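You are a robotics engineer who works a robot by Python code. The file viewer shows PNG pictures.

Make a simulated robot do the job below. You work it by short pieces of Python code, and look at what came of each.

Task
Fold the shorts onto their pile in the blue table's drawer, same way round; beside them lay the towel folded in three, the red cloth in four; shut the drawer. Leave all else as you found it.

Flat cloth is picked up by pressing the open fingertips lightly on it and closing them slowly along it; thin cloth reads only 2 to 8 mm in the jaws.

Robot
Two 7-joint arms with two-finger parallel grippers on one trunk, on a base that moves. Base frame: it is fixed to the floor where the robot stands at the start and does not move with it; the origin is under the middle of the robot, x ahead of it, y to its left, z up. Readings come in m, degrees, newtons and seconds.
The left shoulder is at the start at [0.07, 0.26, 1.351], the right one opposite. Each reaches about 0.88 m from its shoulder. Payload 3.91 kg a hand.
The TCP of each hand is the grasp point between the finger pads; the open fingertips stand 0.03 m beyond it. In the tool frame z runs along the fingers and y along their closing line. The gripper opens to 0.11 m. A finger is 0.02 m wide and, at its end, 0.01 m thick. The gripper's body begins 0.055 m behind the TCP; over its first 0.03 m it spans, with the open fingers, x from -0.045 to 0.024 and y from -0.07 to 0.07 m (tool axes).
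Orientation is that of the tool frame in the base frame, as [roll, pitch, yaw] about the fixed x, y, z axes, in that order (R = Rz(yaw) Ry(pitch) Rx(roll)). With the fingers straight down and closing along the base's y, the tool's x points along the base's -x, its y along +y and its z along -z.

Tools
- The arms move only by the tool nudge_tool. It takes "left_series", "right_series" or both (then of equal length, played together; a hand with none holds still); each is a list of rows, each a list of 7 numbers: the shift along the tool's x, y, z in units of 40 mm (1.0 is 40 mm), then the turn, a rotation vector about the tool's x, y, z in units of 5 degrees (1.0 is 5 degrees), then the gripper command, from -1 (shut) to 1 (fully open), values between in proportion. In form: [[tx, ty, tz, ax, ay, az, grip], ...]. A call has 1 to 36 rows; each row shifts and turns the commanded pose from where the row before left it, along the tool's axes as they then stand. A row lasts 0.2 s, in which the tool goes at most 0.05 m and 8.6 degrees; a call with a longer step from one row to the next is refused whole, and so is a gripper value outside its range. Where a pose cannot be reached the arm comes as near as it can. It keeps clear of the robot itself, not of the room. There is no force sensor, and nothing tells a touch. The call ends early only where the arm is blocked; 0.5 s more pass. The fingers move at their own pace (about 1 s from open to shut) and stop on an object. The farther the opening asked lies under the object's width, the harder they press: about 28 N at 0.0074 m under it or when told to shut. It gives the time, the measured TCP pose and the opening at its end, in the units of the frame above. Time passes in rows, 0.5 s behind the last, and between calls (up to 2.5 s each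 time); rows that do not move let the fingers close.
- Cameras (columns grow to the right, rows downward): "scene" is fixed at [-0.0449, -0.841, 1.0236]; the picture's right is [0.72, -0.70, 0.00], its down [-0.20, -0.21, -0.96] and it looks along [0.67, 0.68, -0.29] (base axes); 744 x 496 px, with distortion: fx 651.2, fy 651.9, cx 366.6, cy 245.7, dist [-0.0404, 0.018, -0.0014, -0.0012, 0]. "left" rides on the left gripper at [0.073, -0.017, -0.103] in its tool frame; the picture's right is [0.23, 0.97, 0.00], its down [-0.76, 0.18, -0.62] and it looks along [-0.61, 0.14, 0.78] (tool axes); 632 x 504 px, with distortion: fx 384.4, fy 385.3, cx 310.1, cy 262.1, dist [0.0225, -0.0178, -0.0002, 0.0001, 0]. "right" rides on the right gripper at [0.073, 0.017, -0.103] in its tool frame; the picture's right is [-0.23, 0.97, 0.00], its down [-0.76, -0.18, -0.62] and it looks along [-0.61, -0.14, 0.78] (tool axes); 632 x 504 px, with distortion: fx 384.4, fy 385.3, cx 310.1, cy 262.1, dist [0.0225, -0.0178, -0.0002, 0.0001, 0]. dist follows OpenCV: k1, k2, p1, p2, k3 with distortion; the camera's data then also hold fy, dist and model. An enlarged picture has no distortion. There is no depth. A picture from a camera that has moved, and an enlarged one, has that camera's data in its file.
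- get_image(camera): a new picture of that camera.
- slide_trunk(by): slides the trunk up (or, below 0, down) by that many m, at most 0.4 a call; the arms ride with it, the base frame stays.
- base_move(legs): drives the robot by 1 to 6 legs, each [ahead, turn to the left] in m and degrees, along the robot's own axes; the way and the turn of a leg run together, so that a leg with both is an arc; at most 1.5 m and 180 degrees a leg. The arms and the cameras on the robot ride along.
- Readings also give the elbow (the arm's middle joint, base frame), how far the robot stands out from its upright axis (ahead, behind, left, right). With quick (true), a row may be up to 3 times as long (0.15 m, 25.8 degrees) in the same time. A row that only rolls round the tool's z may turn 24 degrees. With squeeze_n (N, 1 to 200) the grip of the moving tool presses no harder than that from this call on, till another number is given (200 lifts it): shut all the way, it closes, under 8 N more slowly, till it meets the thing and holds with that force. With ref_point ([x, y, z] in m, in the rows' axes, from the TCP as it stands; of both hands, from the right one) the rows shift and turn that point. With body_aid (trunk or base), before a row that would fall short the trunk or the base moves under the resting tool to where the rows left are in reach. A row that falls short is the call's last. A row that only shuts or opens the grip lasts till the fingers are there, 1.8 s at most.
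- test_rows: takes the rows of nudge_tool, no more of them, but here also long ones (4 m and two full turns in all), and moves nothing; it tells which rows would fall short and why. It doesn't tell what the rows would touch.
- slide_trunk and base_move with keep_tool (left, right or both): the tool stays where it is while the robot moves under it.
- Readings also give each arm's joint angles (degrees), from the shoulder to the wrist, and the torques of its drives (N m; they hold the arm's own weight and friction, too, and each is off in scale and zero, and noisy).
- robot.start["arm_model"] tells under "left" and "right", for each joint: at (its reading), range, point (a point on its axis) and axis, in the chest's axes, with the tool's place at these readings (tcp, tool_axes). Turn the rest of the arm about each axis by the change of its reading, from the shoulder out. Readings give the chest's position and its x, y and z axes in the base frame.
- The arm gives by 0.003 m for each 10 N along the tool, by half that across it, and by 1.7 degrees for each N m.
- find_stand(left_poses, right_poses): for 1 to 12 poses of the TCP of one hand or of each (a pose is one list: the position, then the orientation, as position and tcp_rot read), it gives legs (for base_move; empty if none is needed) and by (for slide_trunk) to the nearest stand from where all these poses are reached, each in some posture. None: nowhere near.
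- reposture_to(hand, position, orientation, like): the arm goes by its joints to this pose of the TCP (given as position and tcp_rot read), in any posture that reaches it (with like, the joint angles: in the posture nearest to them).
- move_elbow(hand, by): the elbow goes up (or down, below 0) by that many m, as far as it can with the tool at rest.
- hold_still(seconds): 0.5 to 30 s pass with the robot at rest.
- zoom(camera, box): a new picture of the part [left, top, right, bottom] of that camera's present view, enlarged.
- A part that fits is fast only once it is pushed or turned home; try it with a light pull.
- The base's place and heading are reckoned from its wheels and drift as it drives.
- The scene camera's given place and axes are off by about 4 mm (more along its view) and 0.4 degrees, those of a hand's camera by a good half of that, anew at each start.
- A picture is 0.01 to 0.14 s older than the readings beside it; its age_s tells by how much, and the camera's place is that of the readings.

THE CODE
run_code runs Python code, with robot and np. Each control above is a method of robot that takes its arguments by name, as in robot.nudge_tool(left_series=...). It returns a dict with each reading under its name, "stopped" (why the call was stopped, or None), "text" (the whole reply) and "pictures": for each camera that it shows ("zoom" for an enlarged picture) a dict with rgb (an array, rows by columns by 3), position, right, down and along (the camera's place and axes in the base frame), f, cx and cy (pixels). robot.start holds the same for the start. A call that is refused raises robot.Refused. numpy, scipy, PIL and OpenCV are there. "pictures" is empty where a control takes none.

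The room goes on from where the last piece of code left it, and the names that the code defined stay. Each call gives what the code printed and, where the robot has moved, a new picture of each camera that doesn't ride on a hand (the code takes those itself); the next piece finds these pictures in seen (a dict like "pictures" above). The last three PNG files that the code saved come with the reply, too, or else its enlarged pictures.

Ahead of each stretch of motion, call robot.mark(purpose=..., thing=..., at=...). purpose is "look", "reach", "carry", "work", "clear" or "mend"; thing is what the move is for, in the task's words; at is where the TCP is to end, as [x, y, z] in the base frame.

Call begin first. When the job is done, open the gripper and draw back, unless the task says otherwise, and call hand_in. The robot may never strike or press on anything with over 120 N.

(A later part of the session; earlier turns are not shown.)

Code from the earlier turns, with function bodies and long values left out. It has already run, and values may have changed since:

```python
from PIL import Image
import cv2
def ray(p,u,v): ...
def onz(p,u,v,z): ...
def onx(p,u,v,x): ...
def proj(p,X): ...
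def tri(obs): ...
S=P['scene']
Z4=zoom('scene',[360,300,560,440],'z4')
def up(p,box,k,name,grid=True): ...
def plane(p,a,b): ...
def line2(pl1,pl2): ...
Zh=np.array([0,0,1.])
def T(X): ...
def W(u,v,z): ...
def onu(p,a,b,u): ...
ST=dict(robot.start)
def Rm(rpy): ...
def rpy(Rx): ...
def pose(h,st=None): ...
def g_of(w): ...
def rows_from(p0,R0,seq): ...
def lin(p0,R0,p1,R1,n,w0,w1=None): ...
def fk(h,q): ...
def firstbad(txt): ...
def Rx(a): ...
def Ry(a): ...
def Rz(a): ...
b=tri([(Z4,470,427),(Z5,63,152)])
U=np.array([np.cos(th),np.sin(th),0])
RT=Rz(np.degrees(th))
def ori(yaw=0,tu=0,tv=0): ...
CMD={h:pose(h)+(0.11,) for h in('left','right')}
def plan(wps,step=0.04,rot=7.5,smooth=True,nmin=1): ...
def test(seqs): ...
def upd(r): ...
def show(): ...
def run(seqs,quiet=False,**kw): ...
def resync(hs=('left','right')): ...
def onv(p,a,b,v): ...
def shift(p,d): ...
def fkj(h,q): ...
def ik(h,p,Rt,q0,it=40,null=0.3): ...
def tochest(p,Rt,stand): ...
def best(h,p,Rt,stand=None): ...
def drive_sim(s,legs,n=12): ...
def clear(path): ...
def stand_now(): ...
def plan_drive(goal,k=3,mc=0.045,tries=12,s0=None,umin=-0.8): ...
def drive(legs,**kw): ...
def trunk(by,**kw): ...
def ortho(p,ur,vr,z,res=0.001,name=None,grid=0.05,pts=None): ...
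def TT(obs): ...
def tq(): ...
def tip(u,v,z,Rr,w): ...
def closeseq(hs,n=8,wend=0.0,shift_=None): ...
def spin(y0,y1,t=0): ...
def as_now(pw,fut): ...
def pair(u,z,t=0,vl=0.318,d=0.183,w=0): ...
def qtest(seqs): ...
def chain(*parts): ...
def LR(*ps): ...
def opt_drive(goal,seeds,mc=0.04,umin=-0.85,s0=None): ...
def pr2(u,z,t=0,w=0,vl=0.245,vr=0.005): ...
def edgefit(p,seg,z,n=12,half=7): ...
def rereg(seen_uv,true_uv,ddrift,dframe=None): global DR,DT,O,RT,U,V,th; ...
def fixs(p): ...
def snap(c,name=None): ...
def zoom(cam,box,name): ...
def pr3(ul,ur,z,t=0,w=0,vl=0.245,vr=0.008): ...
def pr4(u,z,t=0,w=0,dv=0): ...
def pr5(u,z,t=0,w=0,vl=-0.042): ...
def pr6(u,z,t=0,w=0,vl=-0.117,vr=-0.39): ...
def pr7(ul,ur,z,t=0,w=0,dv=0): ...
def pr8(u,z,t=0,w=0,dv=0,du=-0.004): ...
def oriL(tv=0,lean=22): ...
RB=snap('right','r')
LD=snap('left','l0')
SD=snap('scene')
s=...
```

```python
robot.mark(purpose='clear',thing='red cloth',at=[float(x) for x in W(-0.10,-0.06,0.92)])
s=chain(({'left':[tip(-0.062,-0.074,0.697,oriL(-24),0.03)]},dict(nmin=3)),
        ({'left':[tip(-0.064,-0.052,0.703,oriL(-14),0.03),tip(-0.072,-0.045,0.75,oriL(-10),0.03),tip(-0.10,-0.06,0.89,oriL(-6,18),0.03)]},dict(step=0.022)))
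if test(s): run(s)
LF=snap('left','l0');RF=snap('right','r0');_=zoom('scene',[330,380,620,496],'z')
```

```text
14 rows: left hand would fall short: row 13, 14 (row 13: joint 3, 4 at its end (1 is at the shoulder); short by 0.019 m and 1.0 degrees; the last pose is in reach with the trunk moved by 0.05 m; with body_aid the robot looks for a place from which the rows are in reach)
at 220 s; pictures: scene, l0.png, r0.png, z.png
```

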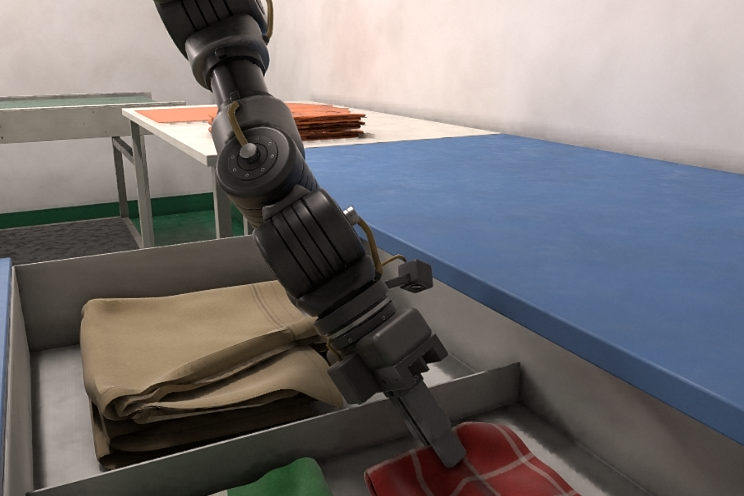

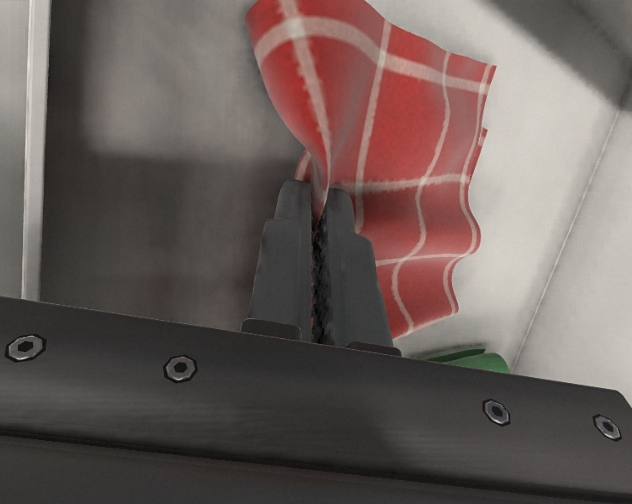

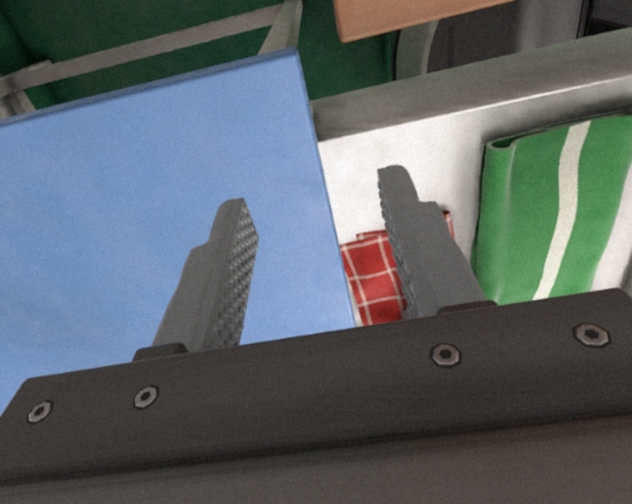

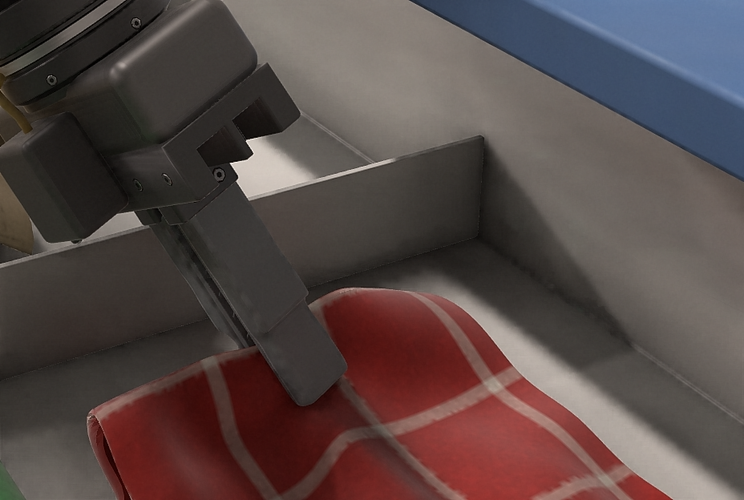

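```python
for end in [tip(-0.06,-0.13,0.86,oriL(0,15),0.06),tip(-0.06,-0.15,0.84,oriL(0,15),0.06)]:
    s=chain(({'left':[tip(-0.062,-0.074,0.697,oriL(-24),0.03)]},dict(nmin=3)),
        ({'left':[tip(-0.064,-0.052,0.703,oriL(-14),0.03),tip(-0.066,-0.05,0.745,oriL(-8),0.03),end]},dict(step=0.022)))
    if test(s): run(s);break
LF=snap('left','l0');RF=snap('right','r0');_=zoom('scene',[330,380,620,496],'z')
```

```text
13 rows: every row is in reach
left uvz [-0.0673 -0.1298  0.8891] err mm [0.5 0.2 0.1] rot err 0.17 w 0.0594 q [91.3, 4.3, -125.5, 133.6, -71.8, -34.8, 38.0] elb [0.0239 0.008  1.256 ]
right uvz [ 0.0017 -0.4395  0.9902] err mm [1.7 0.5 0.2] rot err 0.23 w 0.0498 q [103.8, 26.7, -112.4, 124.5, -69.7, 1.2, 95.6] elb [-0.0112 -0.66    1.337 ]
t 222.8 robot uv [-0.4242 -0.257 ] hd -0.03 chest z 1.2651 stopped None
at 223 s; pictures: scene, l0.png, r0.png, z.png
```

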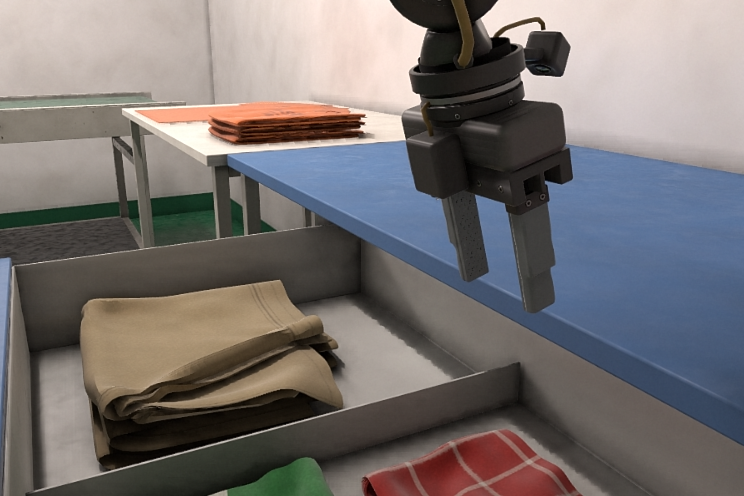

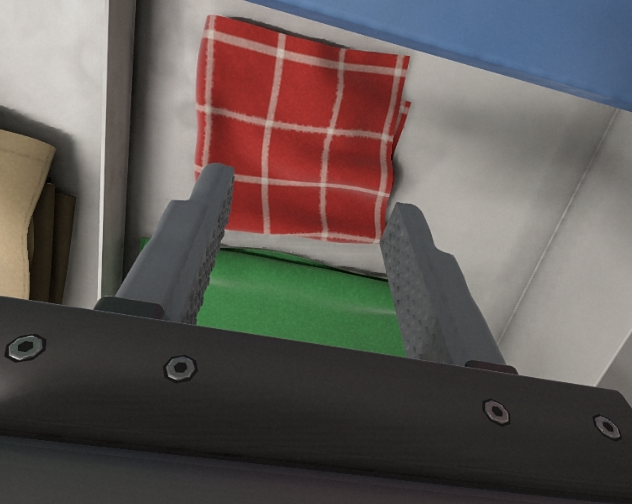

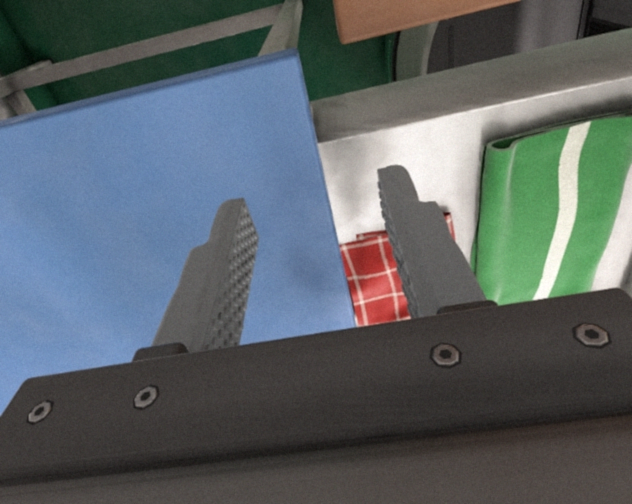

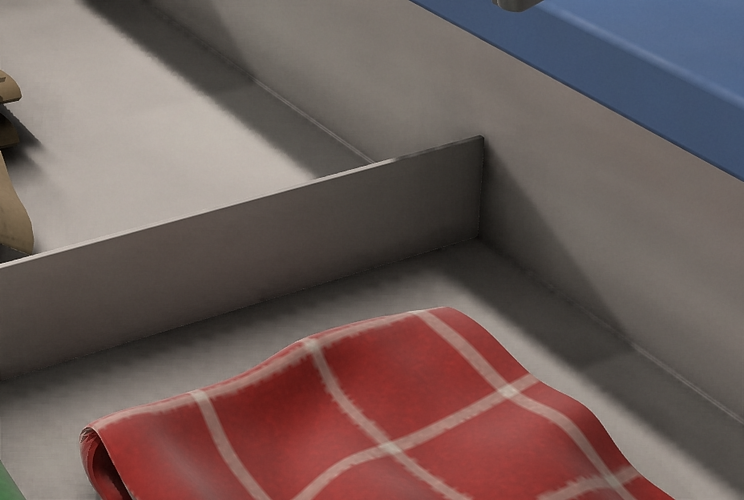

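```python
ZF=zoom('scene',[330,380,620,496],'z'); ZL=zoom('left',[170,0,450,290],'z2')
a_=ortho(LF,(-0.25,0.08),(-0.3,0.05),0.678,0.0006,name='o')
print('spine far',TT([(ZF,425,312),(LF,213,35)]),'spine mid',TT([(ZF,310,342),(LF,207,109)]),'spine near',TT([(ZF,198,394),(LF,203,171)]),'cross',TT([(ZF,507,391),(LF,280,55)]),TT([(ZF,389,451),(LF,270,123)]))
SF=snap('scene')
print('shorts top corner FL',T(onv(SF,90,300,0.36)),'waist roll',T(onv(SF,315,317,0.195)),'towel corner',T(onv(SF,305,459,-0.012)))
```

```text
spine far (array([ 0.001 , -0.0565,  0.6892]), array([0.7, 0.7])) spine mid (array([-0.0486, -0.058 ,  0.6925]), array([0., 0.])) spine near (array([-0.0952, -0.0601,  0.6883]), array([0.9, 0.9])) cross (array([-0.0008, -0.1044,  0.687 ]), array([0., 0.])) (array([-0.049 , -0.1053,  0.6804]), array([0.2, 0.2]))
shorts top corner FL [-0.3077  0.36    0.7244] waist roll [-0.0733  0.195   0.7204] towel corner [-0.1685 -0.012   0.6851]
at 223 s; pictures: z.png, z2.png, o.png
```

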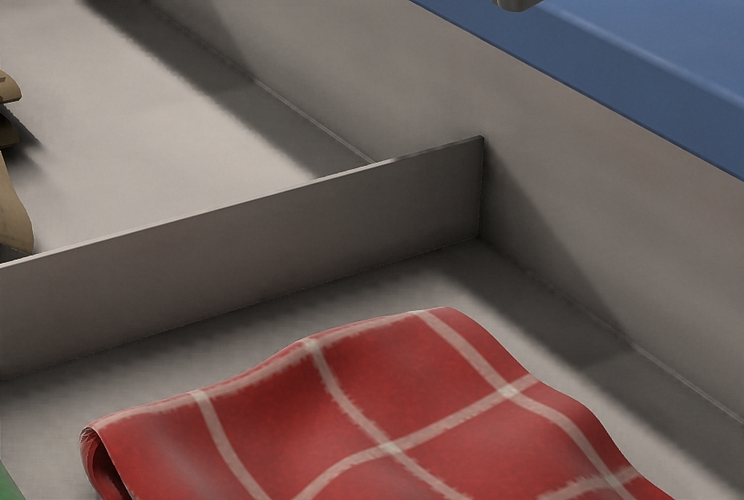

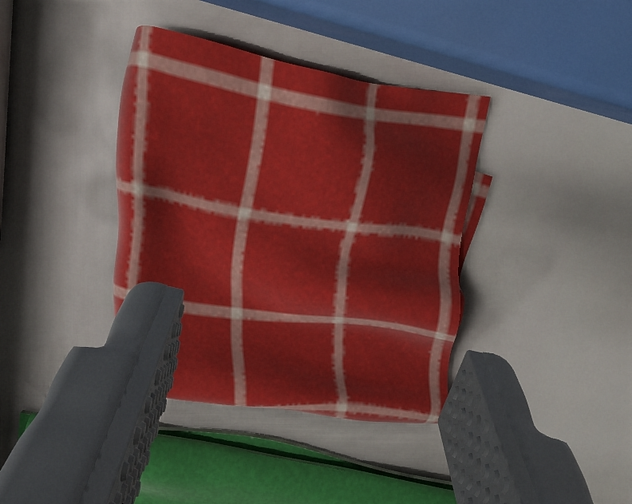

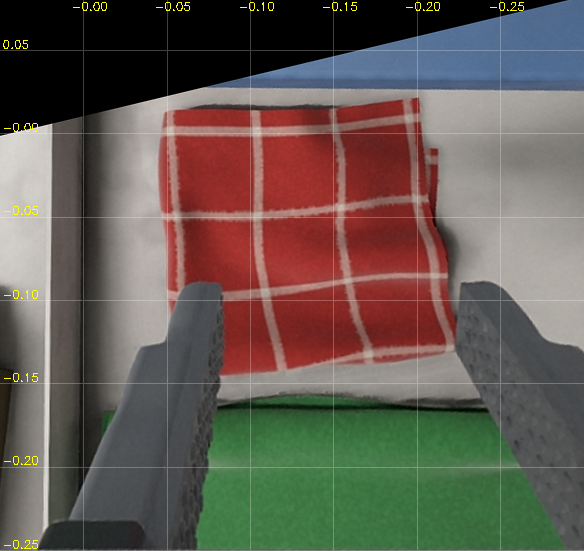

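```python
X,e=TT([(RB,340,41),(LD,570,168)]);print('side table corner',X,e)
print([T(onz(LD,*q,X[2])) for q in [(570,168),(492,372)]],T(onz(RB,512,0,X[2])))
RP2=(W(0.02,-0.33,1.0),ori(90),0.05)
LP=tip(-0.065,-0.10,0.87,oriL(0,15),0.03)
for back,lean in [(0.31,50),(0.31,60),(0.34,50)]:
    fut=(-0.4242-back,-0.257,0,1.266)
    ps=[tip(-0.44,-0.04,0.85,oriL(0,30),0.01),tip(-0.445,0.0,0.775,oriL(0,lean),0),tip(-0.41,0,0.765,oriL(0,lean),0),tip(0.005,0,0.765,oriL(0,lean),0)]
    print(back,lean,end=' ');test(plan({'left':[as_now(p,fut) for p in ps],'right':[RP2]*4}))
```

```text
side table corner [-0.0247 -0.4641  0.8049] [1.3 1.3]
[array([-0.026 , -0.4643,  0.8049]), array([-0.2262, -0.4668,  0.8049])] [-0.1308 -0.4614  0.8049]
0.31 50 19 rows: left hand would fall short: row 2, 3, 4, 5, 6, 19 (row 2: joint 3, 4 at its end (1 is at the shoulder); short by 0.028 m and 3.0 degrees; another posture of the arm reaches the last pose; with body_aid the robot looks for a place from which the rows are in reach)
0.31 60 20 rows: left hand would fall short: row 2, 3, 4, 5, 6, 7, 8, 20 (row 2: joint 3, 4 at its end (1 is at the shoulder); short by 0.031 m and 4.0 degrees; another posture of the arm reaches the last pose; with body_aid the robot looks for a place from which the rows are in reach)
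0.34 50 20 rows: left hand would fall short: row 2, 3, 4, 5, 6, 7, 20 (row 2: joint 3, 4 at its end (1 is at the shoulder); short by 0.01 m and 1.0 degrees; another posture of the arm reaches the last pose; with body_aid the robot looks for a place from which the rows are in reach)
at 223 s; pictures: scene
```

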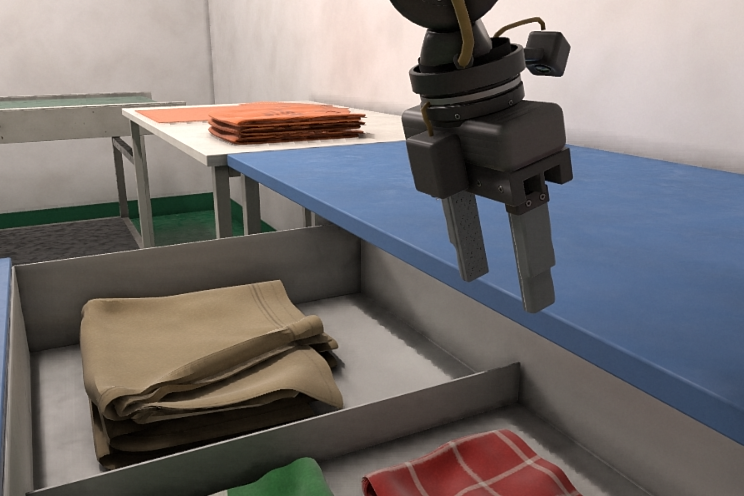

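```python
for back,dz,lean in [(0.22,0.12,60),(0.26,0.10,55),(0.28,0.08,50),(0.28,0.06,45),(0.22,0.15,70),(0.30,0.06,50)]:
    fut=(-0.4242-back,-0.257,0,1.265+dz)
    ps=[tip(-0.40,-0.06,0.85,oriL(0,25),0.02),tip(-0.445,-0.02,0.80,oriL(0,lean*0.8),0),tip(-0.425,0,0.765,oriL(0,lean),0),tip(0.005,0,0.765,oriL(0,lean),0)]
    ok,t=qtest(plan({'left':[as_now(p,fut) for p in ps]}));print(back,dz,lean,t[:160])
```

```text
0.22 0.12 60 27 rows: left hand would fall short: row 4, 5, 6, 7, 8, 9, 10, 11, 12, 13, 26, 27 (row 4: joint 3, 5 at its end (1 is at the shoulder); short by 0.018 m and 1.0
0.26 0.1 55 24 rows: left hand would fall short: row 4, 5, 6, 7, 8, 9, 10, 23, 24 (row 4: joint 3, 5 at its end (1 is at the shoulder); short by 0.015 m and 1.0 degrees; an
0.28 0.08 50 23 rows: left hand would fall short: row 4, 5, 6, 7, 8, 9, 23 (row 4: joint 3, 5 at its end (1 is at the shoulder); short by 0.017 m and 2.0 degrees; another po
0.28 0.06 45 22 rows: left hand would fall short: row 3, 4, 5, 6, 7, 8, 22 (row 3: joint 3, 5 at its end (1 is at the shoulder); short by 0.004 m and 1.0 degrees; another po
0.22 0.15 70 29 rows: left hand would fall short: row 5, 6, 7, 8, 9, 10, 11, 12, 13, 14, 15, 28, 29 (row 5: joint 3, 5 at its end (1 is at the shoulder); short by 0.028 m an
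0.3 0.06 50 22 rows: left hand would fall short: row 4, 5, 6, 7, 8, 22 (row 4: joint 3, 5 at its end (1 is at the shoulder); short by 0.026 m and 4.0 degrees; another postu
at 223 s; pictures: scene
```

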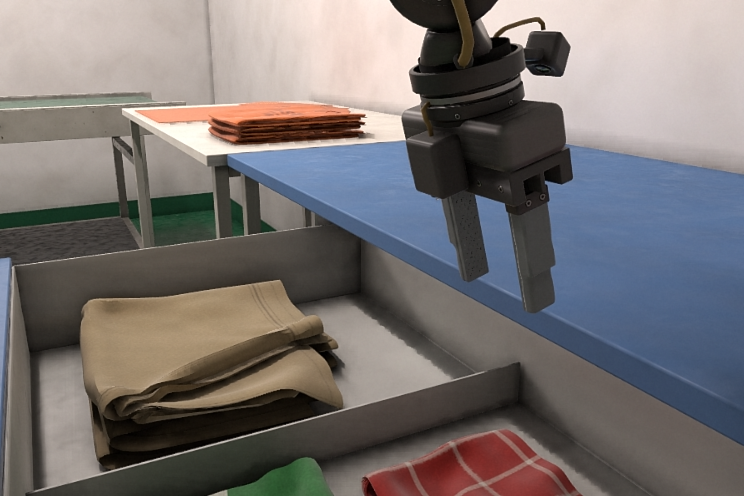

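```python
Rh2=ori(-90,70);zt2=Rh2[:,2];G2=W(-0.036-0.399+0.003,0.0,0.7288)-0.012*zt2
for back,dz in [(0.26,0),(0.32,0),(0.36,0),(0.30,0.06)]:
    fut=(-0.4242-back,-0.257,0,1.265+dz)
    ps=[tip(-0.42,-0.05,0.85,ori(-135,25),0.045),(W(-0.50,0,0.80),ori(-90,55),0.045),(G2-0.05*zt2,Rh2,0.045),(G2,Rh2,0.045),(G2+0.40*U,Rh2,0)]
    ok,t=qtest(plan({'left':[as_now(p,fut) for p in ps]}));print(back,dz,t[:170])
fut=(-0.4242-0.28,-0.257,0,1.265)
q=[-30,25,-20,120,10,-20,80]
for p in [(W(-0.46,0,0.88),ori(-90,60)),(W(-0.50,0,0.80),ori(-90,65)),(G2,Rh2),(G2+0.2*U,Rh2),(G2+0.4*U,Rh2)]:
    q,e,m=ik('left',*tochest(p[0],p[1],fut),q);print(np.round(q),round(e,4),round(m))
```

```text
0.26 0 27 rows: left hand would fall short: row 3, 4, 5, 6, 7, 8, 9, 10, 11, 12, 13, 15, 26, 27 (row 3: joint 3, 4 at its end (1 is at the shoulder); short by 0.015 m and 5.0 de
0.32 0 27 rows: left hand would fall short: row 5, 6, 7, 8, 9, 10, 11, 12, 13, 14, 16, 17, 18, 19, 20, 21, 22, 23, 24, 25, 26, 27 (row 5: joint 3, 4 at its end (1 is at the shou
0.36 0 27 rows: left hand would fall short: row 8, 9, 10, 11, 12, 13, 14, 15, 16, 26, 27 (row 8: joint 3, 4, 5 at its end (1 is at the shoulder); short by 0.015 m and 8.0 degree
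0.3 0.06 27 rows: left hand would fall short: row 5, 6, 7, 8, 9, 10, 11, 12, 13, 15, 16, 17, 18, 19, 20, 21, 22, 23, 24, 25, 26, 27 (row 5: joint 3, 5 at its end (1 is at the shou
[-49.  24. -32. 143.  42. -24. -99.] 0.0 1
[-40.  34. -54. 122.  60.  -3. -83.] 0.0 22
[-30.  29. -51. 103.  55.   1. -71.] 0.0 29
[ -6.  26. -46.  93.  40. -15. -65.] 0.0 44
[ 21.  17. -44.  60.  24. -12. -54.] 0.0 40
at 223 s; pictures: scene
```

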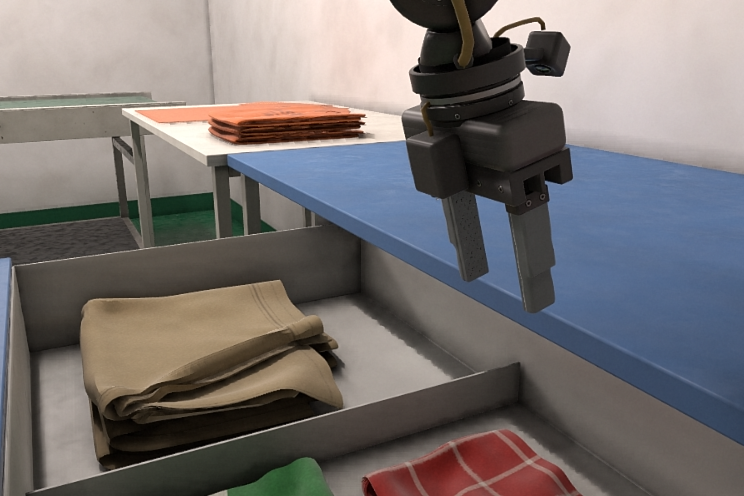

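```python
fut=(-0.4242-0.30,-0.257,0,1.265)
GP=(W(-0.48,0,0.865),ori(-90,70),0.045)
qg,e,m=ik('left',*tochest(GP[0],GP[1],fut),[-40,34,-54,122,60,-3,-83]);print(np.round(qg),e,m)
q0=np.array(ST['left_joint angles'])
for t in np.linspace(0,1,9):
    p,Rr,pts,_=fkj('left',q0+(qg-q0)*t);Rc=RT@Rz(fut[2]);c0=W(fut[0],fut[1],fut[3])
    print(round(t,2),'tcp',T(c0+Rc@p),'tip',T(c0+Rc@(p+0.03*Rr[:,2])),'elbow',T(c0+Rc@pts[3]))
for p in [(G2-0.05*zt2,Rh2),(G2+0.4*U,Rh2)]:
    q,e,m=ik('left',*tochest(p[0],p[1],fut),qg);print(np.round(q),round(e,4),round(m))
test(plan({'right':[RP2]}))
```

```text
[-38.  35. -53. 134.  60.  -6. -92.] 2.94095122805633e-16 10.449301193203013
0.0 tcp [-0.3658 -0.1306  0.8887] tip [-0.358  -0.1307  0.8597] elbow [-0.2749  0.0066  1.2555]
0.12 tcp [-0.4999 -0.2226  0.8629] tip [-0.5047 -0.232   0.8348] elbow [-0.2922  0.0297  1.1543]
0.25 tcp [-0.5865 -0.3085  0.9069] tip [-0.5987 -0.3275  0.8872] elbow [-0.3371  0.0534  1.0627]
0.38 tcp [-0.6011 -0.3673  0.9764] tip [-0.6124 -0.3937  0.9679] elbow [-0.4053  0.0777  0.9883]
0.5 tcp [-0.5541 -0.3824  1.0243] tip [-0.5569 -0.4123  1.0247] elbow [-0.4906  0.1024  0.9371]
0.62 tcp [-0.4827 -0.3461  1.023 ] tip [-0.4732 -0.3743  1.0266] elbow [-0.5851  0.1273  0.9129]
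0.75 tcp [-0.431  -0.261   0.9755] tip [-0.4104 -0.2827  0.9764] elbow [-0.6804  0.1524  0.9169]
0.88 tcp [-0.4288 -0.1393  0.9104] tip [-0.4016 -0.151   0.9054] elbow [-0.7679  0.1774  0.9473]
1.0 tcp [-0.48  -0.     0.865] tip [-0.4518  0.      0.8547] elbow [-0.84    0.202   1.0001]
[-34.  31. -52. 107.  57.   3. -73.] 0.0 27
[ 25.  16. -48.  54.  24. -11. -49.] 0.0 39
3 rows: every row is in reach
at 223 s; pictures: scene
```

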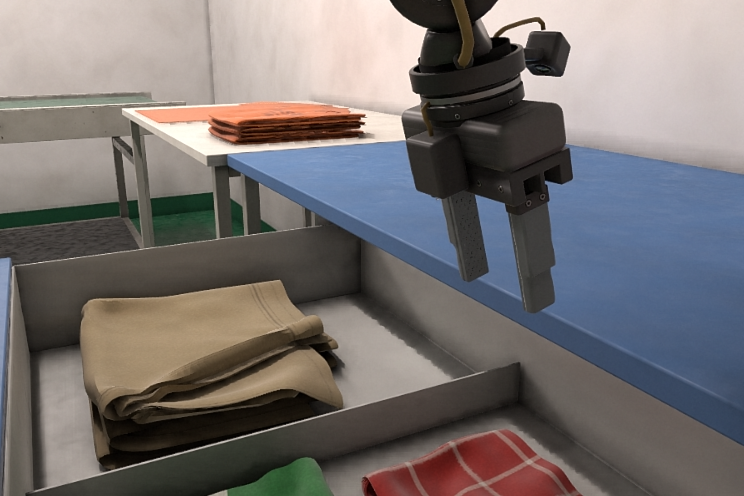

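```python
for back,l0,l1,vv,zz in [(0.33,15,35,0,0.758),(0.32,12,35,0,0.758),(0.31,10,40,-0.02,0.758),(0.30,8,35,-0.04,0.762),(0.30,8,45,-0.04,0.765),(0.28,5,35,-0.04,0.765)]:
    fut=(-0.4242-back,-0.257,0,1.265)
    ps=[tip(-0.42,-0.07,0.83,oriL(0,l0),0.02),tip(-0.425,vv,zz+0.01,oriL(0,l0),0),tip(-0.405,vv,zz,oriL(0,l0),0),tip(-0.002,vv,zz,oriL(0,l1),0)]
    ok,t=qtest(plan({'left':[as_now(p,fut) for p in ps]}));print(back,l0,l1,vv,t[:170])
```

```text
0.33 15 35 0 15 rows: every row is in reach
0.32 12 35 0 15 rows: every row is in reach
0.31 10 40 -0.02 15 rows: every row is in reach
0.3 8 35 -0.04 15 rows: every row is in reach
0.3 8 45 -0.04 14 rows: every row is in reach
0.28 5 35 -0.04 15 rows: every row is in reach
at 223 s; pictures: scene
```

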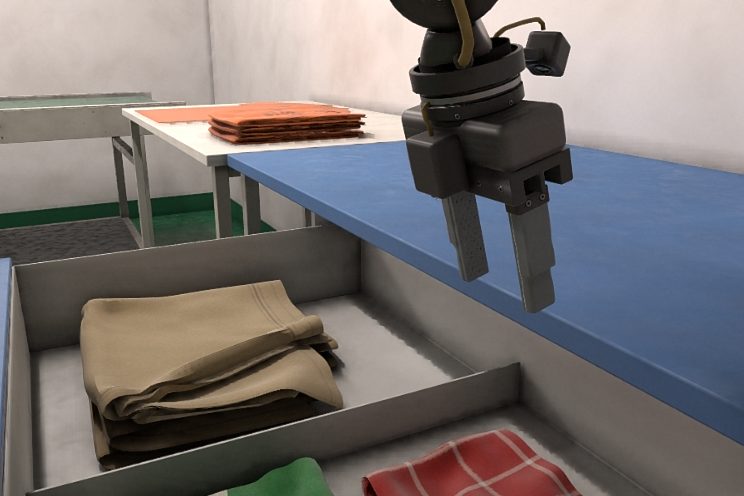

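```python
robot.mark(purpose='clear',thing='red cloth',at=[float(x) for x in RP2[0]])
run(plan({'right':[RP2]},step=0.03),quiet=True)
robot.mark(purpose='reach',thing='drawer',at=[float(x) for x in W(-0.42,-0.01,0.79)])
drive([[-0.31,0]])
LG=snap('left','l0');RG=snap('right','r0')
a_=ortho(RG,(-0.5,0.1),(-0.42,0.1),0.678,0.001,name='o')
```

```text
left uvz [-0.367  -0.131   0.8881] err mm [0. 0. 0.] rot err 0.0 w 0.0594 q [91.0, 4.4, -125.5, 133.4, -71.7, -35.1, 37.6] elb [-0.2775  0.0069  1.256 ]
right uvz [-0.2792 -0.3311  0.999 ] err mm [0. 0. 0.] rot err 0.0 w 0.0498 q [103.1, 10.0, -108.9, 111.7, -70.0, 6.1, 100.6] elb [-0.2882 -0.5547  1.343 ]
t 226.4 robot uv [-0.7301 -0.2565] hd -0.23 chest z 1.2667 stopped None
at 226 s; pictures: scene, l0.png, r0.png, o.png
```

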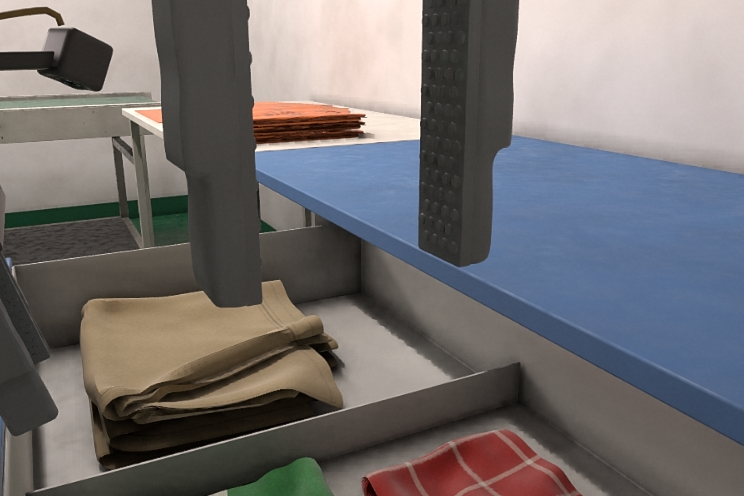

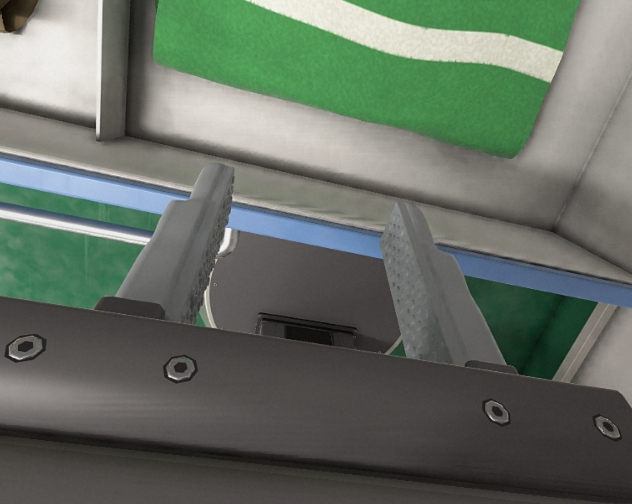

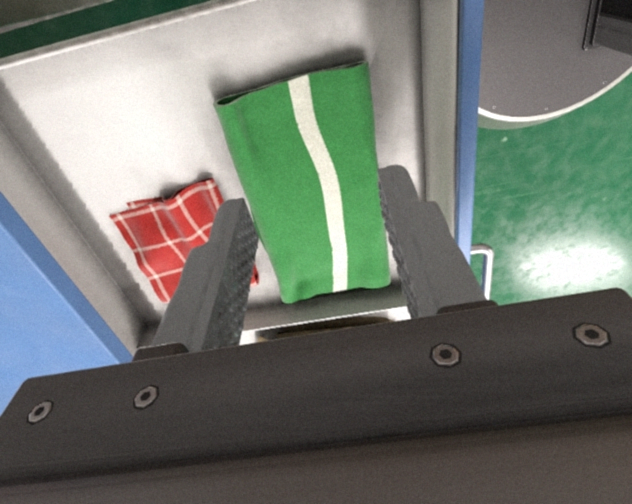

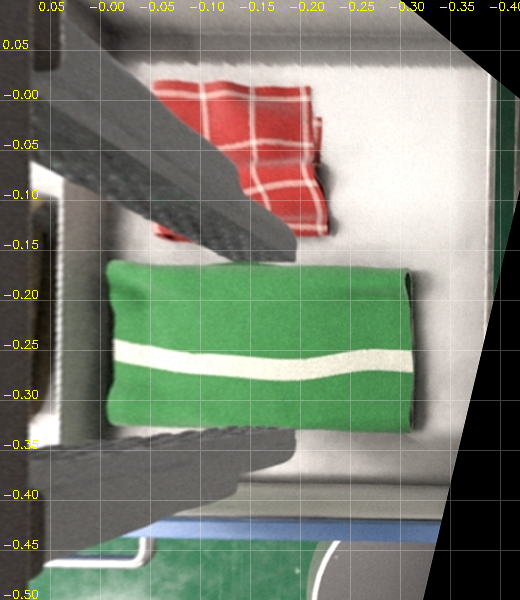

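```python
_=zoom('right',[90,150,270,320],'z')
print('face top edge',[T(onz(RG,*q,.787))[:2] for q in [(484,8),(471,262)]],[T(onz(LG,*q,.787))[:2] for q in [(3,181),(630,306)]])
print('handle',TT([(RG,489,250),(LG,228,249)]))
s=plan({'left':[tip(-0.405,-0.08,0.845,oriL(0,12),0.03),tip(-0.428,-0.025,0.80,oriL(0,12),0.005),tip(-0.420,-0.015,0.760,oriL(0,12),0)]},step=0.022)
if test(s): run(s)
LH=snap('left','l0');RH=snap('right','r0')
```

```text
face top edge [array([-0.4051, -0.3484]), array([-0.4019, -0.1222])] [array([-0.4006,  0.0266]), array([-0.4059, -0.3749])]
handle (array([-0.4375, -0.0933,  0.7393]), array([0.4, 0.4]))
9 rows: every row is in reach
left uvz [-0.4277 -0.0144  0.7899] err mm [-1.5  0.6  0.6] rot err 0.4 w 0.0 q [69.4, 31.5, -126.3, 130.8, -64.4, -55.5, 5.5] elb [-0.3481  0.1794  1.131 ]
right uvz [-0.281  -0.3305  1.0002] err mm [-1.8  0.6  1.2] rot err 0.1 w 0.0498 q [103.2, 10.0, -108.8, 111.7, -70.0, 6.1, 100.7] elb [-0.2882 -0.5547  1.343 ]
t 228.7 robot uv [-0.73   -0.2565] hd -0.23 chest z 1.2665 stopped None
at 229 s; pictures: scene, z.png, l0.png, r0.png
```

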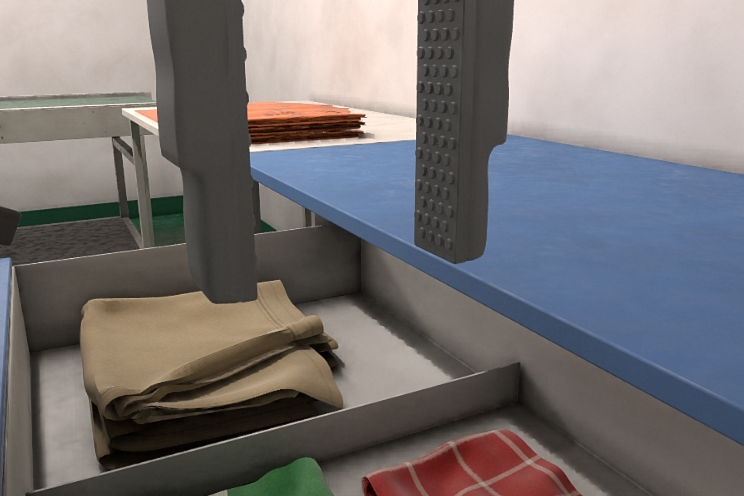

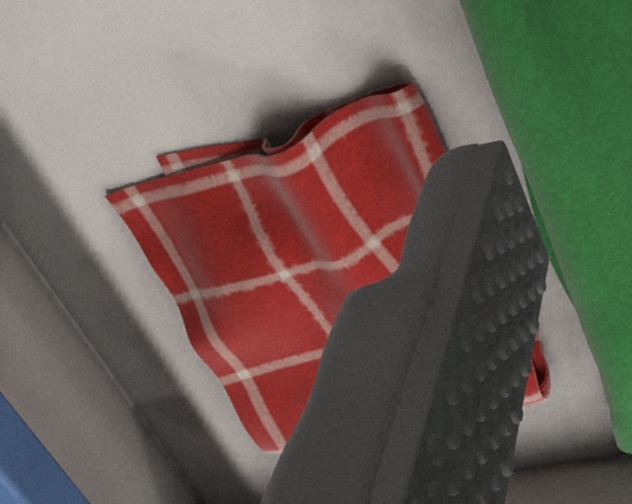

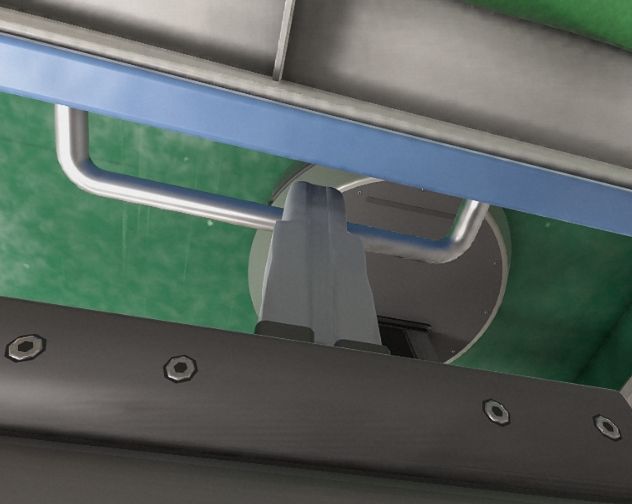

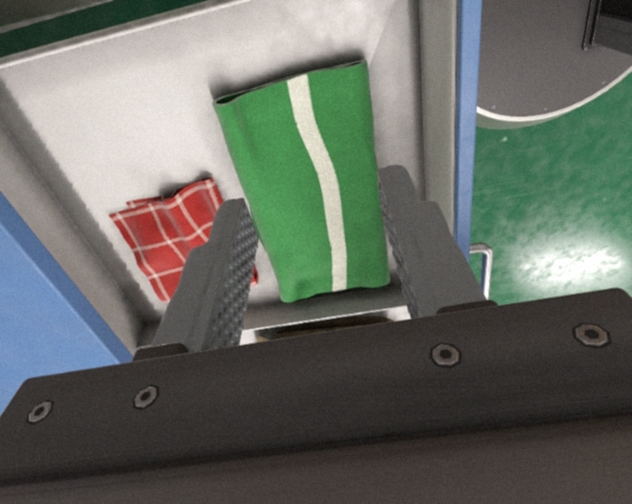

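```python
robot.mark(purpose='work',thing='drawer',at=[float(x) for x in W(-0.03,-0.015,0.785)])
def push(u):
    f=np.clip((u+0.41)/0.40,0,1);return tip(u,-0.015,0.760,oriL(0,12+26*f),0)
us=[-0.414,-0.408,-0.40,-0.388,-0.372]+list(np.arange(-0.352,-0.06,0.02))+[-0.056,-0.043,-0.032,-0.024,-0.018,-0.013,-0.010]
s={'left':[push(u) for u in us]}
if test(s): run(s);tq()
SG=snap('scene')
```

```text
27 rows: every row is in reach
left uvz [-0.0296 -0.0154  0.7855] err mm [-1.1 -0.4  1.9] rot err 0.26 w 0.0 q [72.8, 23.2, -117.9, 65.8, -23.5, -27.4, -51.0] elb [-0.3176  0.1264  1.146 ]
right uvz [-0.2806 -0.3313  0.9999] err mm [-1.4 -0.2  0.9] rot err 0.1 w 0.0498 q [103.2, 10.0, -108.8, 111.7, -70.0, 6.2, 100.7] elb [-0.2882 -0.5547  1.343 ]
t 234.6 robot uv [-0.73   -0.2565] hd -0.23 chest z 1.2659 stopped None
tqL [22.22, 1.25, 5.57, -0.79, 1.02, -0.39, -0.05] tqR [19.89, 1.08, 6.01, -1.41, 0.05, 0.09, -0.01]
at 235 s; pictures: scene
```

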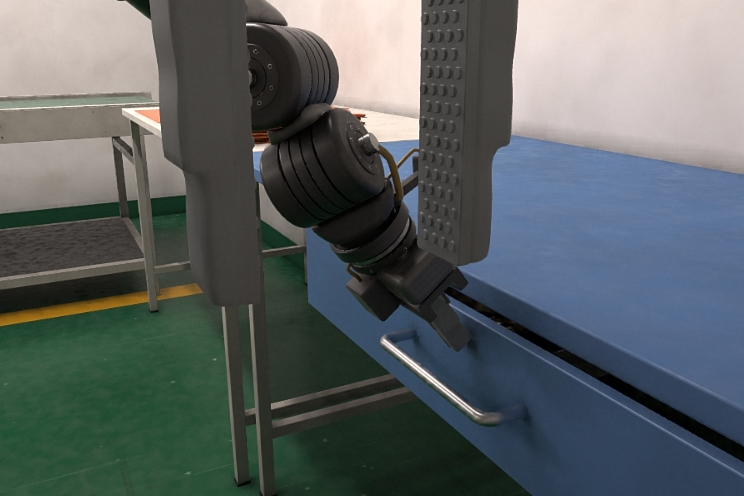

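```python
Z4b=robot.zoom(camera='scene',box=[360,300,560,440])['pictures']['zoom']
ga=cv2.cvtColor(Z4['rgb'],cv2.COLOR_RGB2GRAY).astype(np.float32);gb=cv2.cvtColor(Z4b['rgb'],cv2.COLOR_RGB2GRAY).astype(np.float32)
for (y0,y1,x0,x1) in [(370,470,400,560),(100,190,70,170)]:
    m_=cv2.matchTemplate(gb[y0-25:y1+25,x0-25:x1+25],ga[y0:y1,x0:x1],cv2.TM_CCOEFF_NORMED);_,mx,_,loc=cv2.minMaxLoc(m_);print('shift px',np.array(loc)-25,mx)
print('px per mm',np.linalg.norm(np.diff(proj(Z4,[b[0],b[0]+0.001*U]),axis=0)))
Image.fromarray(np.vstack([Z4['rgb'][250:],Z4b['rgb'][250:]])).save('cmp.png')
```

```text
shift px [-3  0] 0.8621358871459961
shift px [0 0] 0.9842855930328369
px per mm 3.6599333276249473
at 235 s; pictures: cmp.png
```

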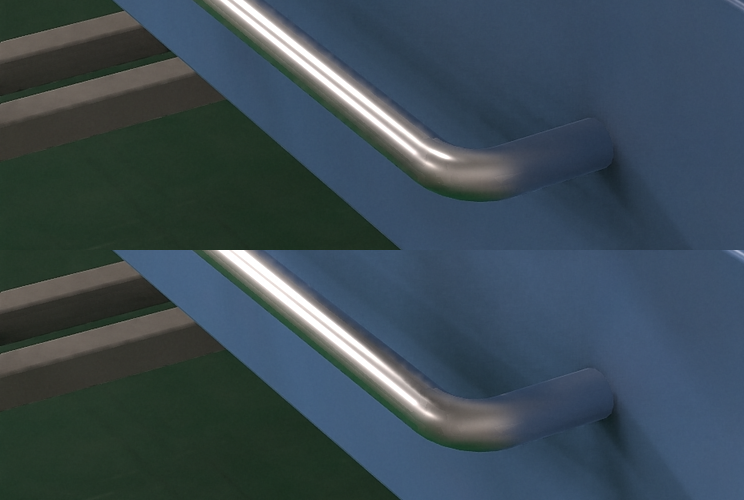

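```python
u0=T(pose('left')[0])[0]
run({'left':[push(-0.007)]});tq();print('hand moved mm',(T(pose('left')[0])[0]-u0)*1000)
Z4c=robot.zoom(camera='scene',box=[360,300,560,440])['pictures']['zoom']
gc=cv2.cvtColor(Z4c['rgb'],cv2.COLOR_RGB2GRAY).astype(np.float32)
for (y0,y1,x0,x1) in [(370,470,400,560),(100,190,70,170)]:
    m_=cv2.matchTemplate(gc[y0-25:y1+25,x0-25:x1+25],gb[y0:y1,x0:x1],cv2.TM_CCOEFF_NORMED);_,mx,_,loc=cv2.minMaxLoc(m_);print('shift px',np.array(loc)-25,mx)
```

```text
left uvz [-0.0286 -0.0146  0.7854] err mm [-3.1  0.4  1.8] rot err 0.26 w 0.0 q [72.8, 22.9, -117.8, 65.1, -23.6, -26.9, -51.2] elb [-0.3182  0.1251  1.146 ]
right uvz [-0.2813 -0.3311  1.0002] err mm [-2.1  0.   1.2] rot err 0.1 w 0.0498 q [103.2, 10.0, -108.8, 111.7, -70.0, 6.2, 100.7] elb [-0.2882 -0.5547  1.343 ]
t 235.1 robot uv [-0.7301 -0.2565] hd -0.23 chest z 1.2659 stopped None
tqL [23.64, 0.66, 6.68, -1.5, 1.46, -0.59, -0.04] tqR [19.82, 0.82, 6.13, -1.19, 0.04, 0.05, -0.01]
hand moved mm 1.0101371380574833
shift px [0 0] 0.9966662526130676
shift px [0 0] 0.9995859265327454
at 235 s; pictures: scene, 472_zoom.png
```

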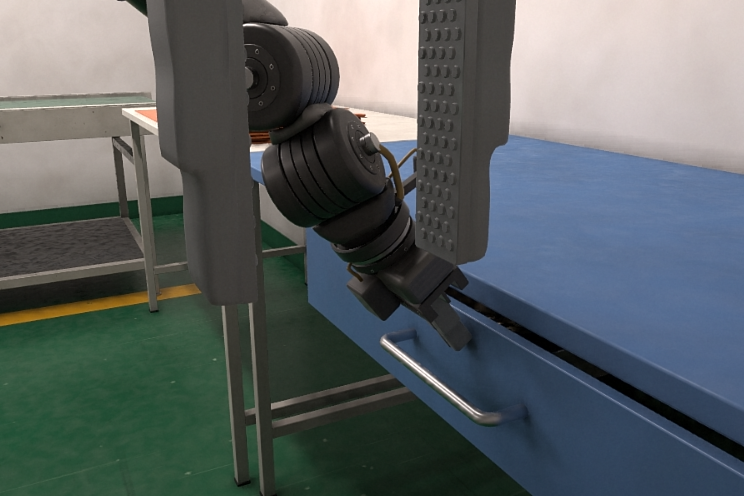

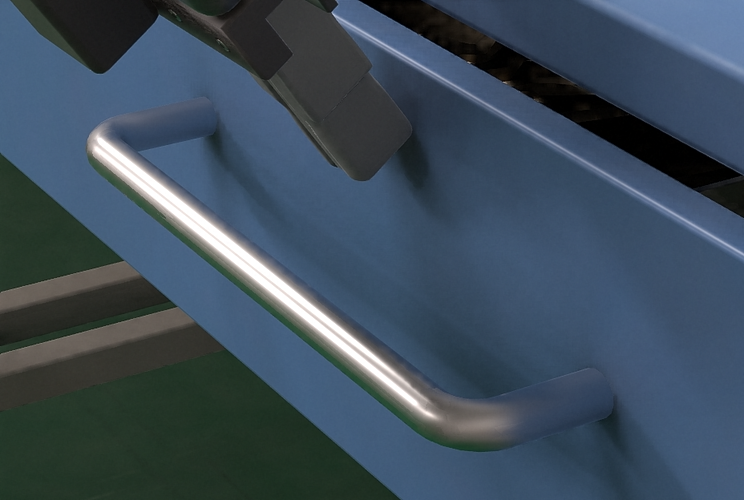

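```python
endL=tip(-0.24,-0.03,0.90,oriL(0,15),0.11)
robot.mark(purpose='clear',thing='drawer',at=[float(x) for x in endL[0]])
rp=CMD['right']
s=plan({'left':[tip(-0.06,-0.015,0.795,oriL(0,35),0.0),endL],'right':[(rp[0],rp[1],0.06),(rp[0],rp[1],0.11)]},step=0.03)
if test(s): run(s)
Z4d=robot.zoom(camera='scene',box=[360,300,560,440])['pictures']['zoom']
gd=cv2.cvtColor(Z4d['rgb'],cv2.COLOR_RGB2GRAY).astype(np.float32)
m_=cv2.matchTemplate(gd[345:495,375:585],gc[370:470,400:560],cv2.TM_CCOEFF_NORMED);_,mx,_,loc=cv2.minMaxLoc(m_);print('handle shift px',np.array(loc)-25,mx)
Sf=snap('scene');Image.fromarray(np.vstack([S['rgb'][60:330],Sf['rgb'][60:330]])).save('cmp.png')
_=snap('right','r');_=snap('left','l')
```

```text
9 rows: every row is in reach
left uvz [-0.2496 -0.0302  0.9304] err mm [-1.8 -0.2  1.4] rot err 0.4 w 0.11 q [91.5, 34.1, -110.4, 120.7, -71.0, -24.1, -4.9] elb [-0.3266  0.1909  1.264 ]
right uvz [-0.2805 -0.3309  0.9998] err mm [-1.3  0.2  0.8] rot err 0.1 w 0.1098 q [103.1, 10.0, -108.8, 111.5, -70.0, 6.3, 100.4] elb [-0.2872 -0.5544  1.343 ]
t 237.4 robot uv [-0.73   -0.2565] hd -0.23 chest z 1.2667 stopped None
handle shift px [ 3 -1] 0.8072786927223206
at 237 s; pictures: scene, cmp.png, r.png, l.png
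```

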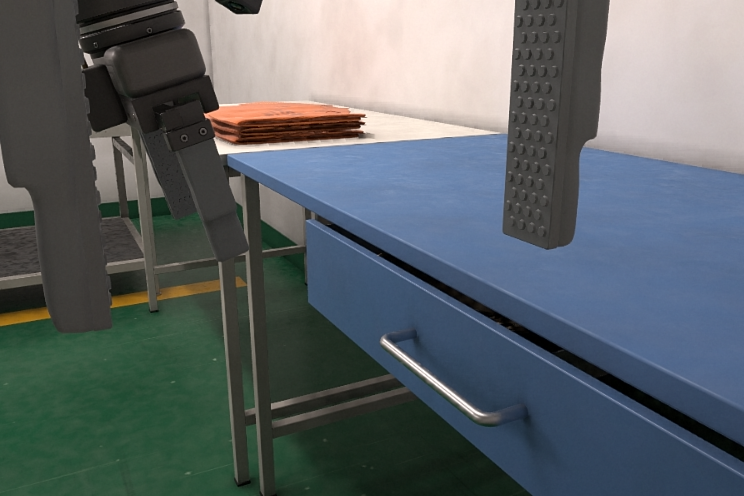

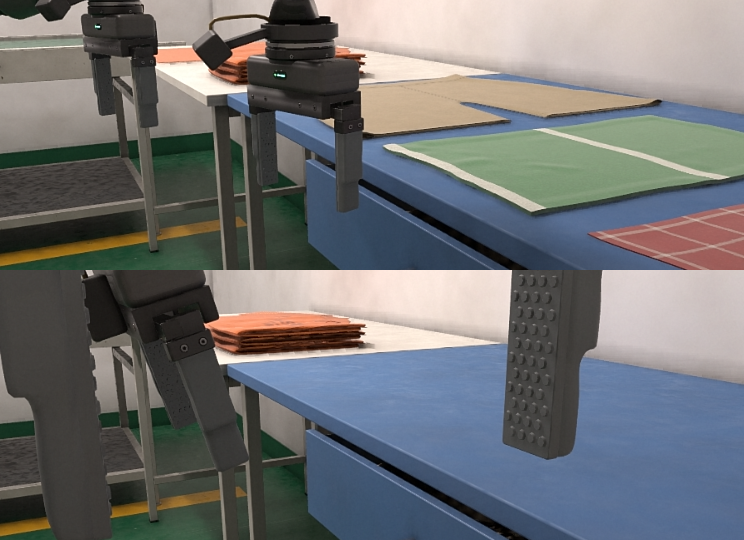

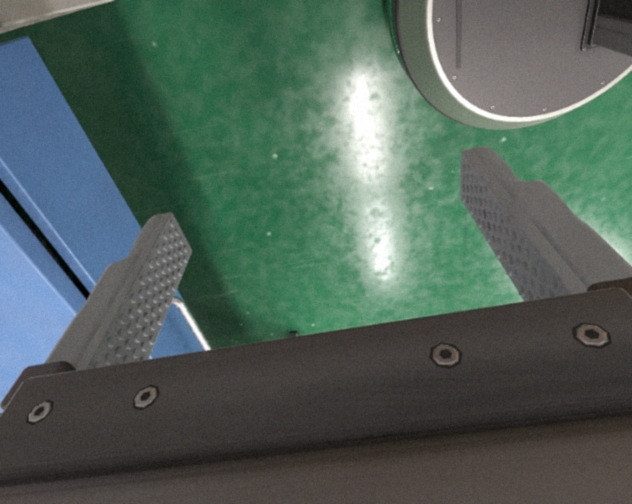

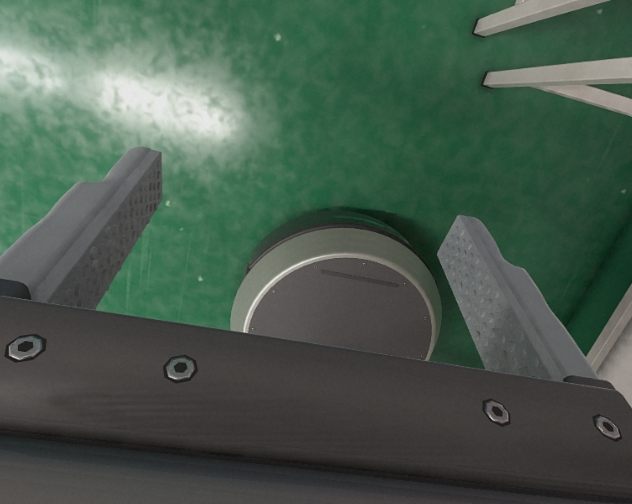

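Request:
hand_in()

```text
Handed in.
```

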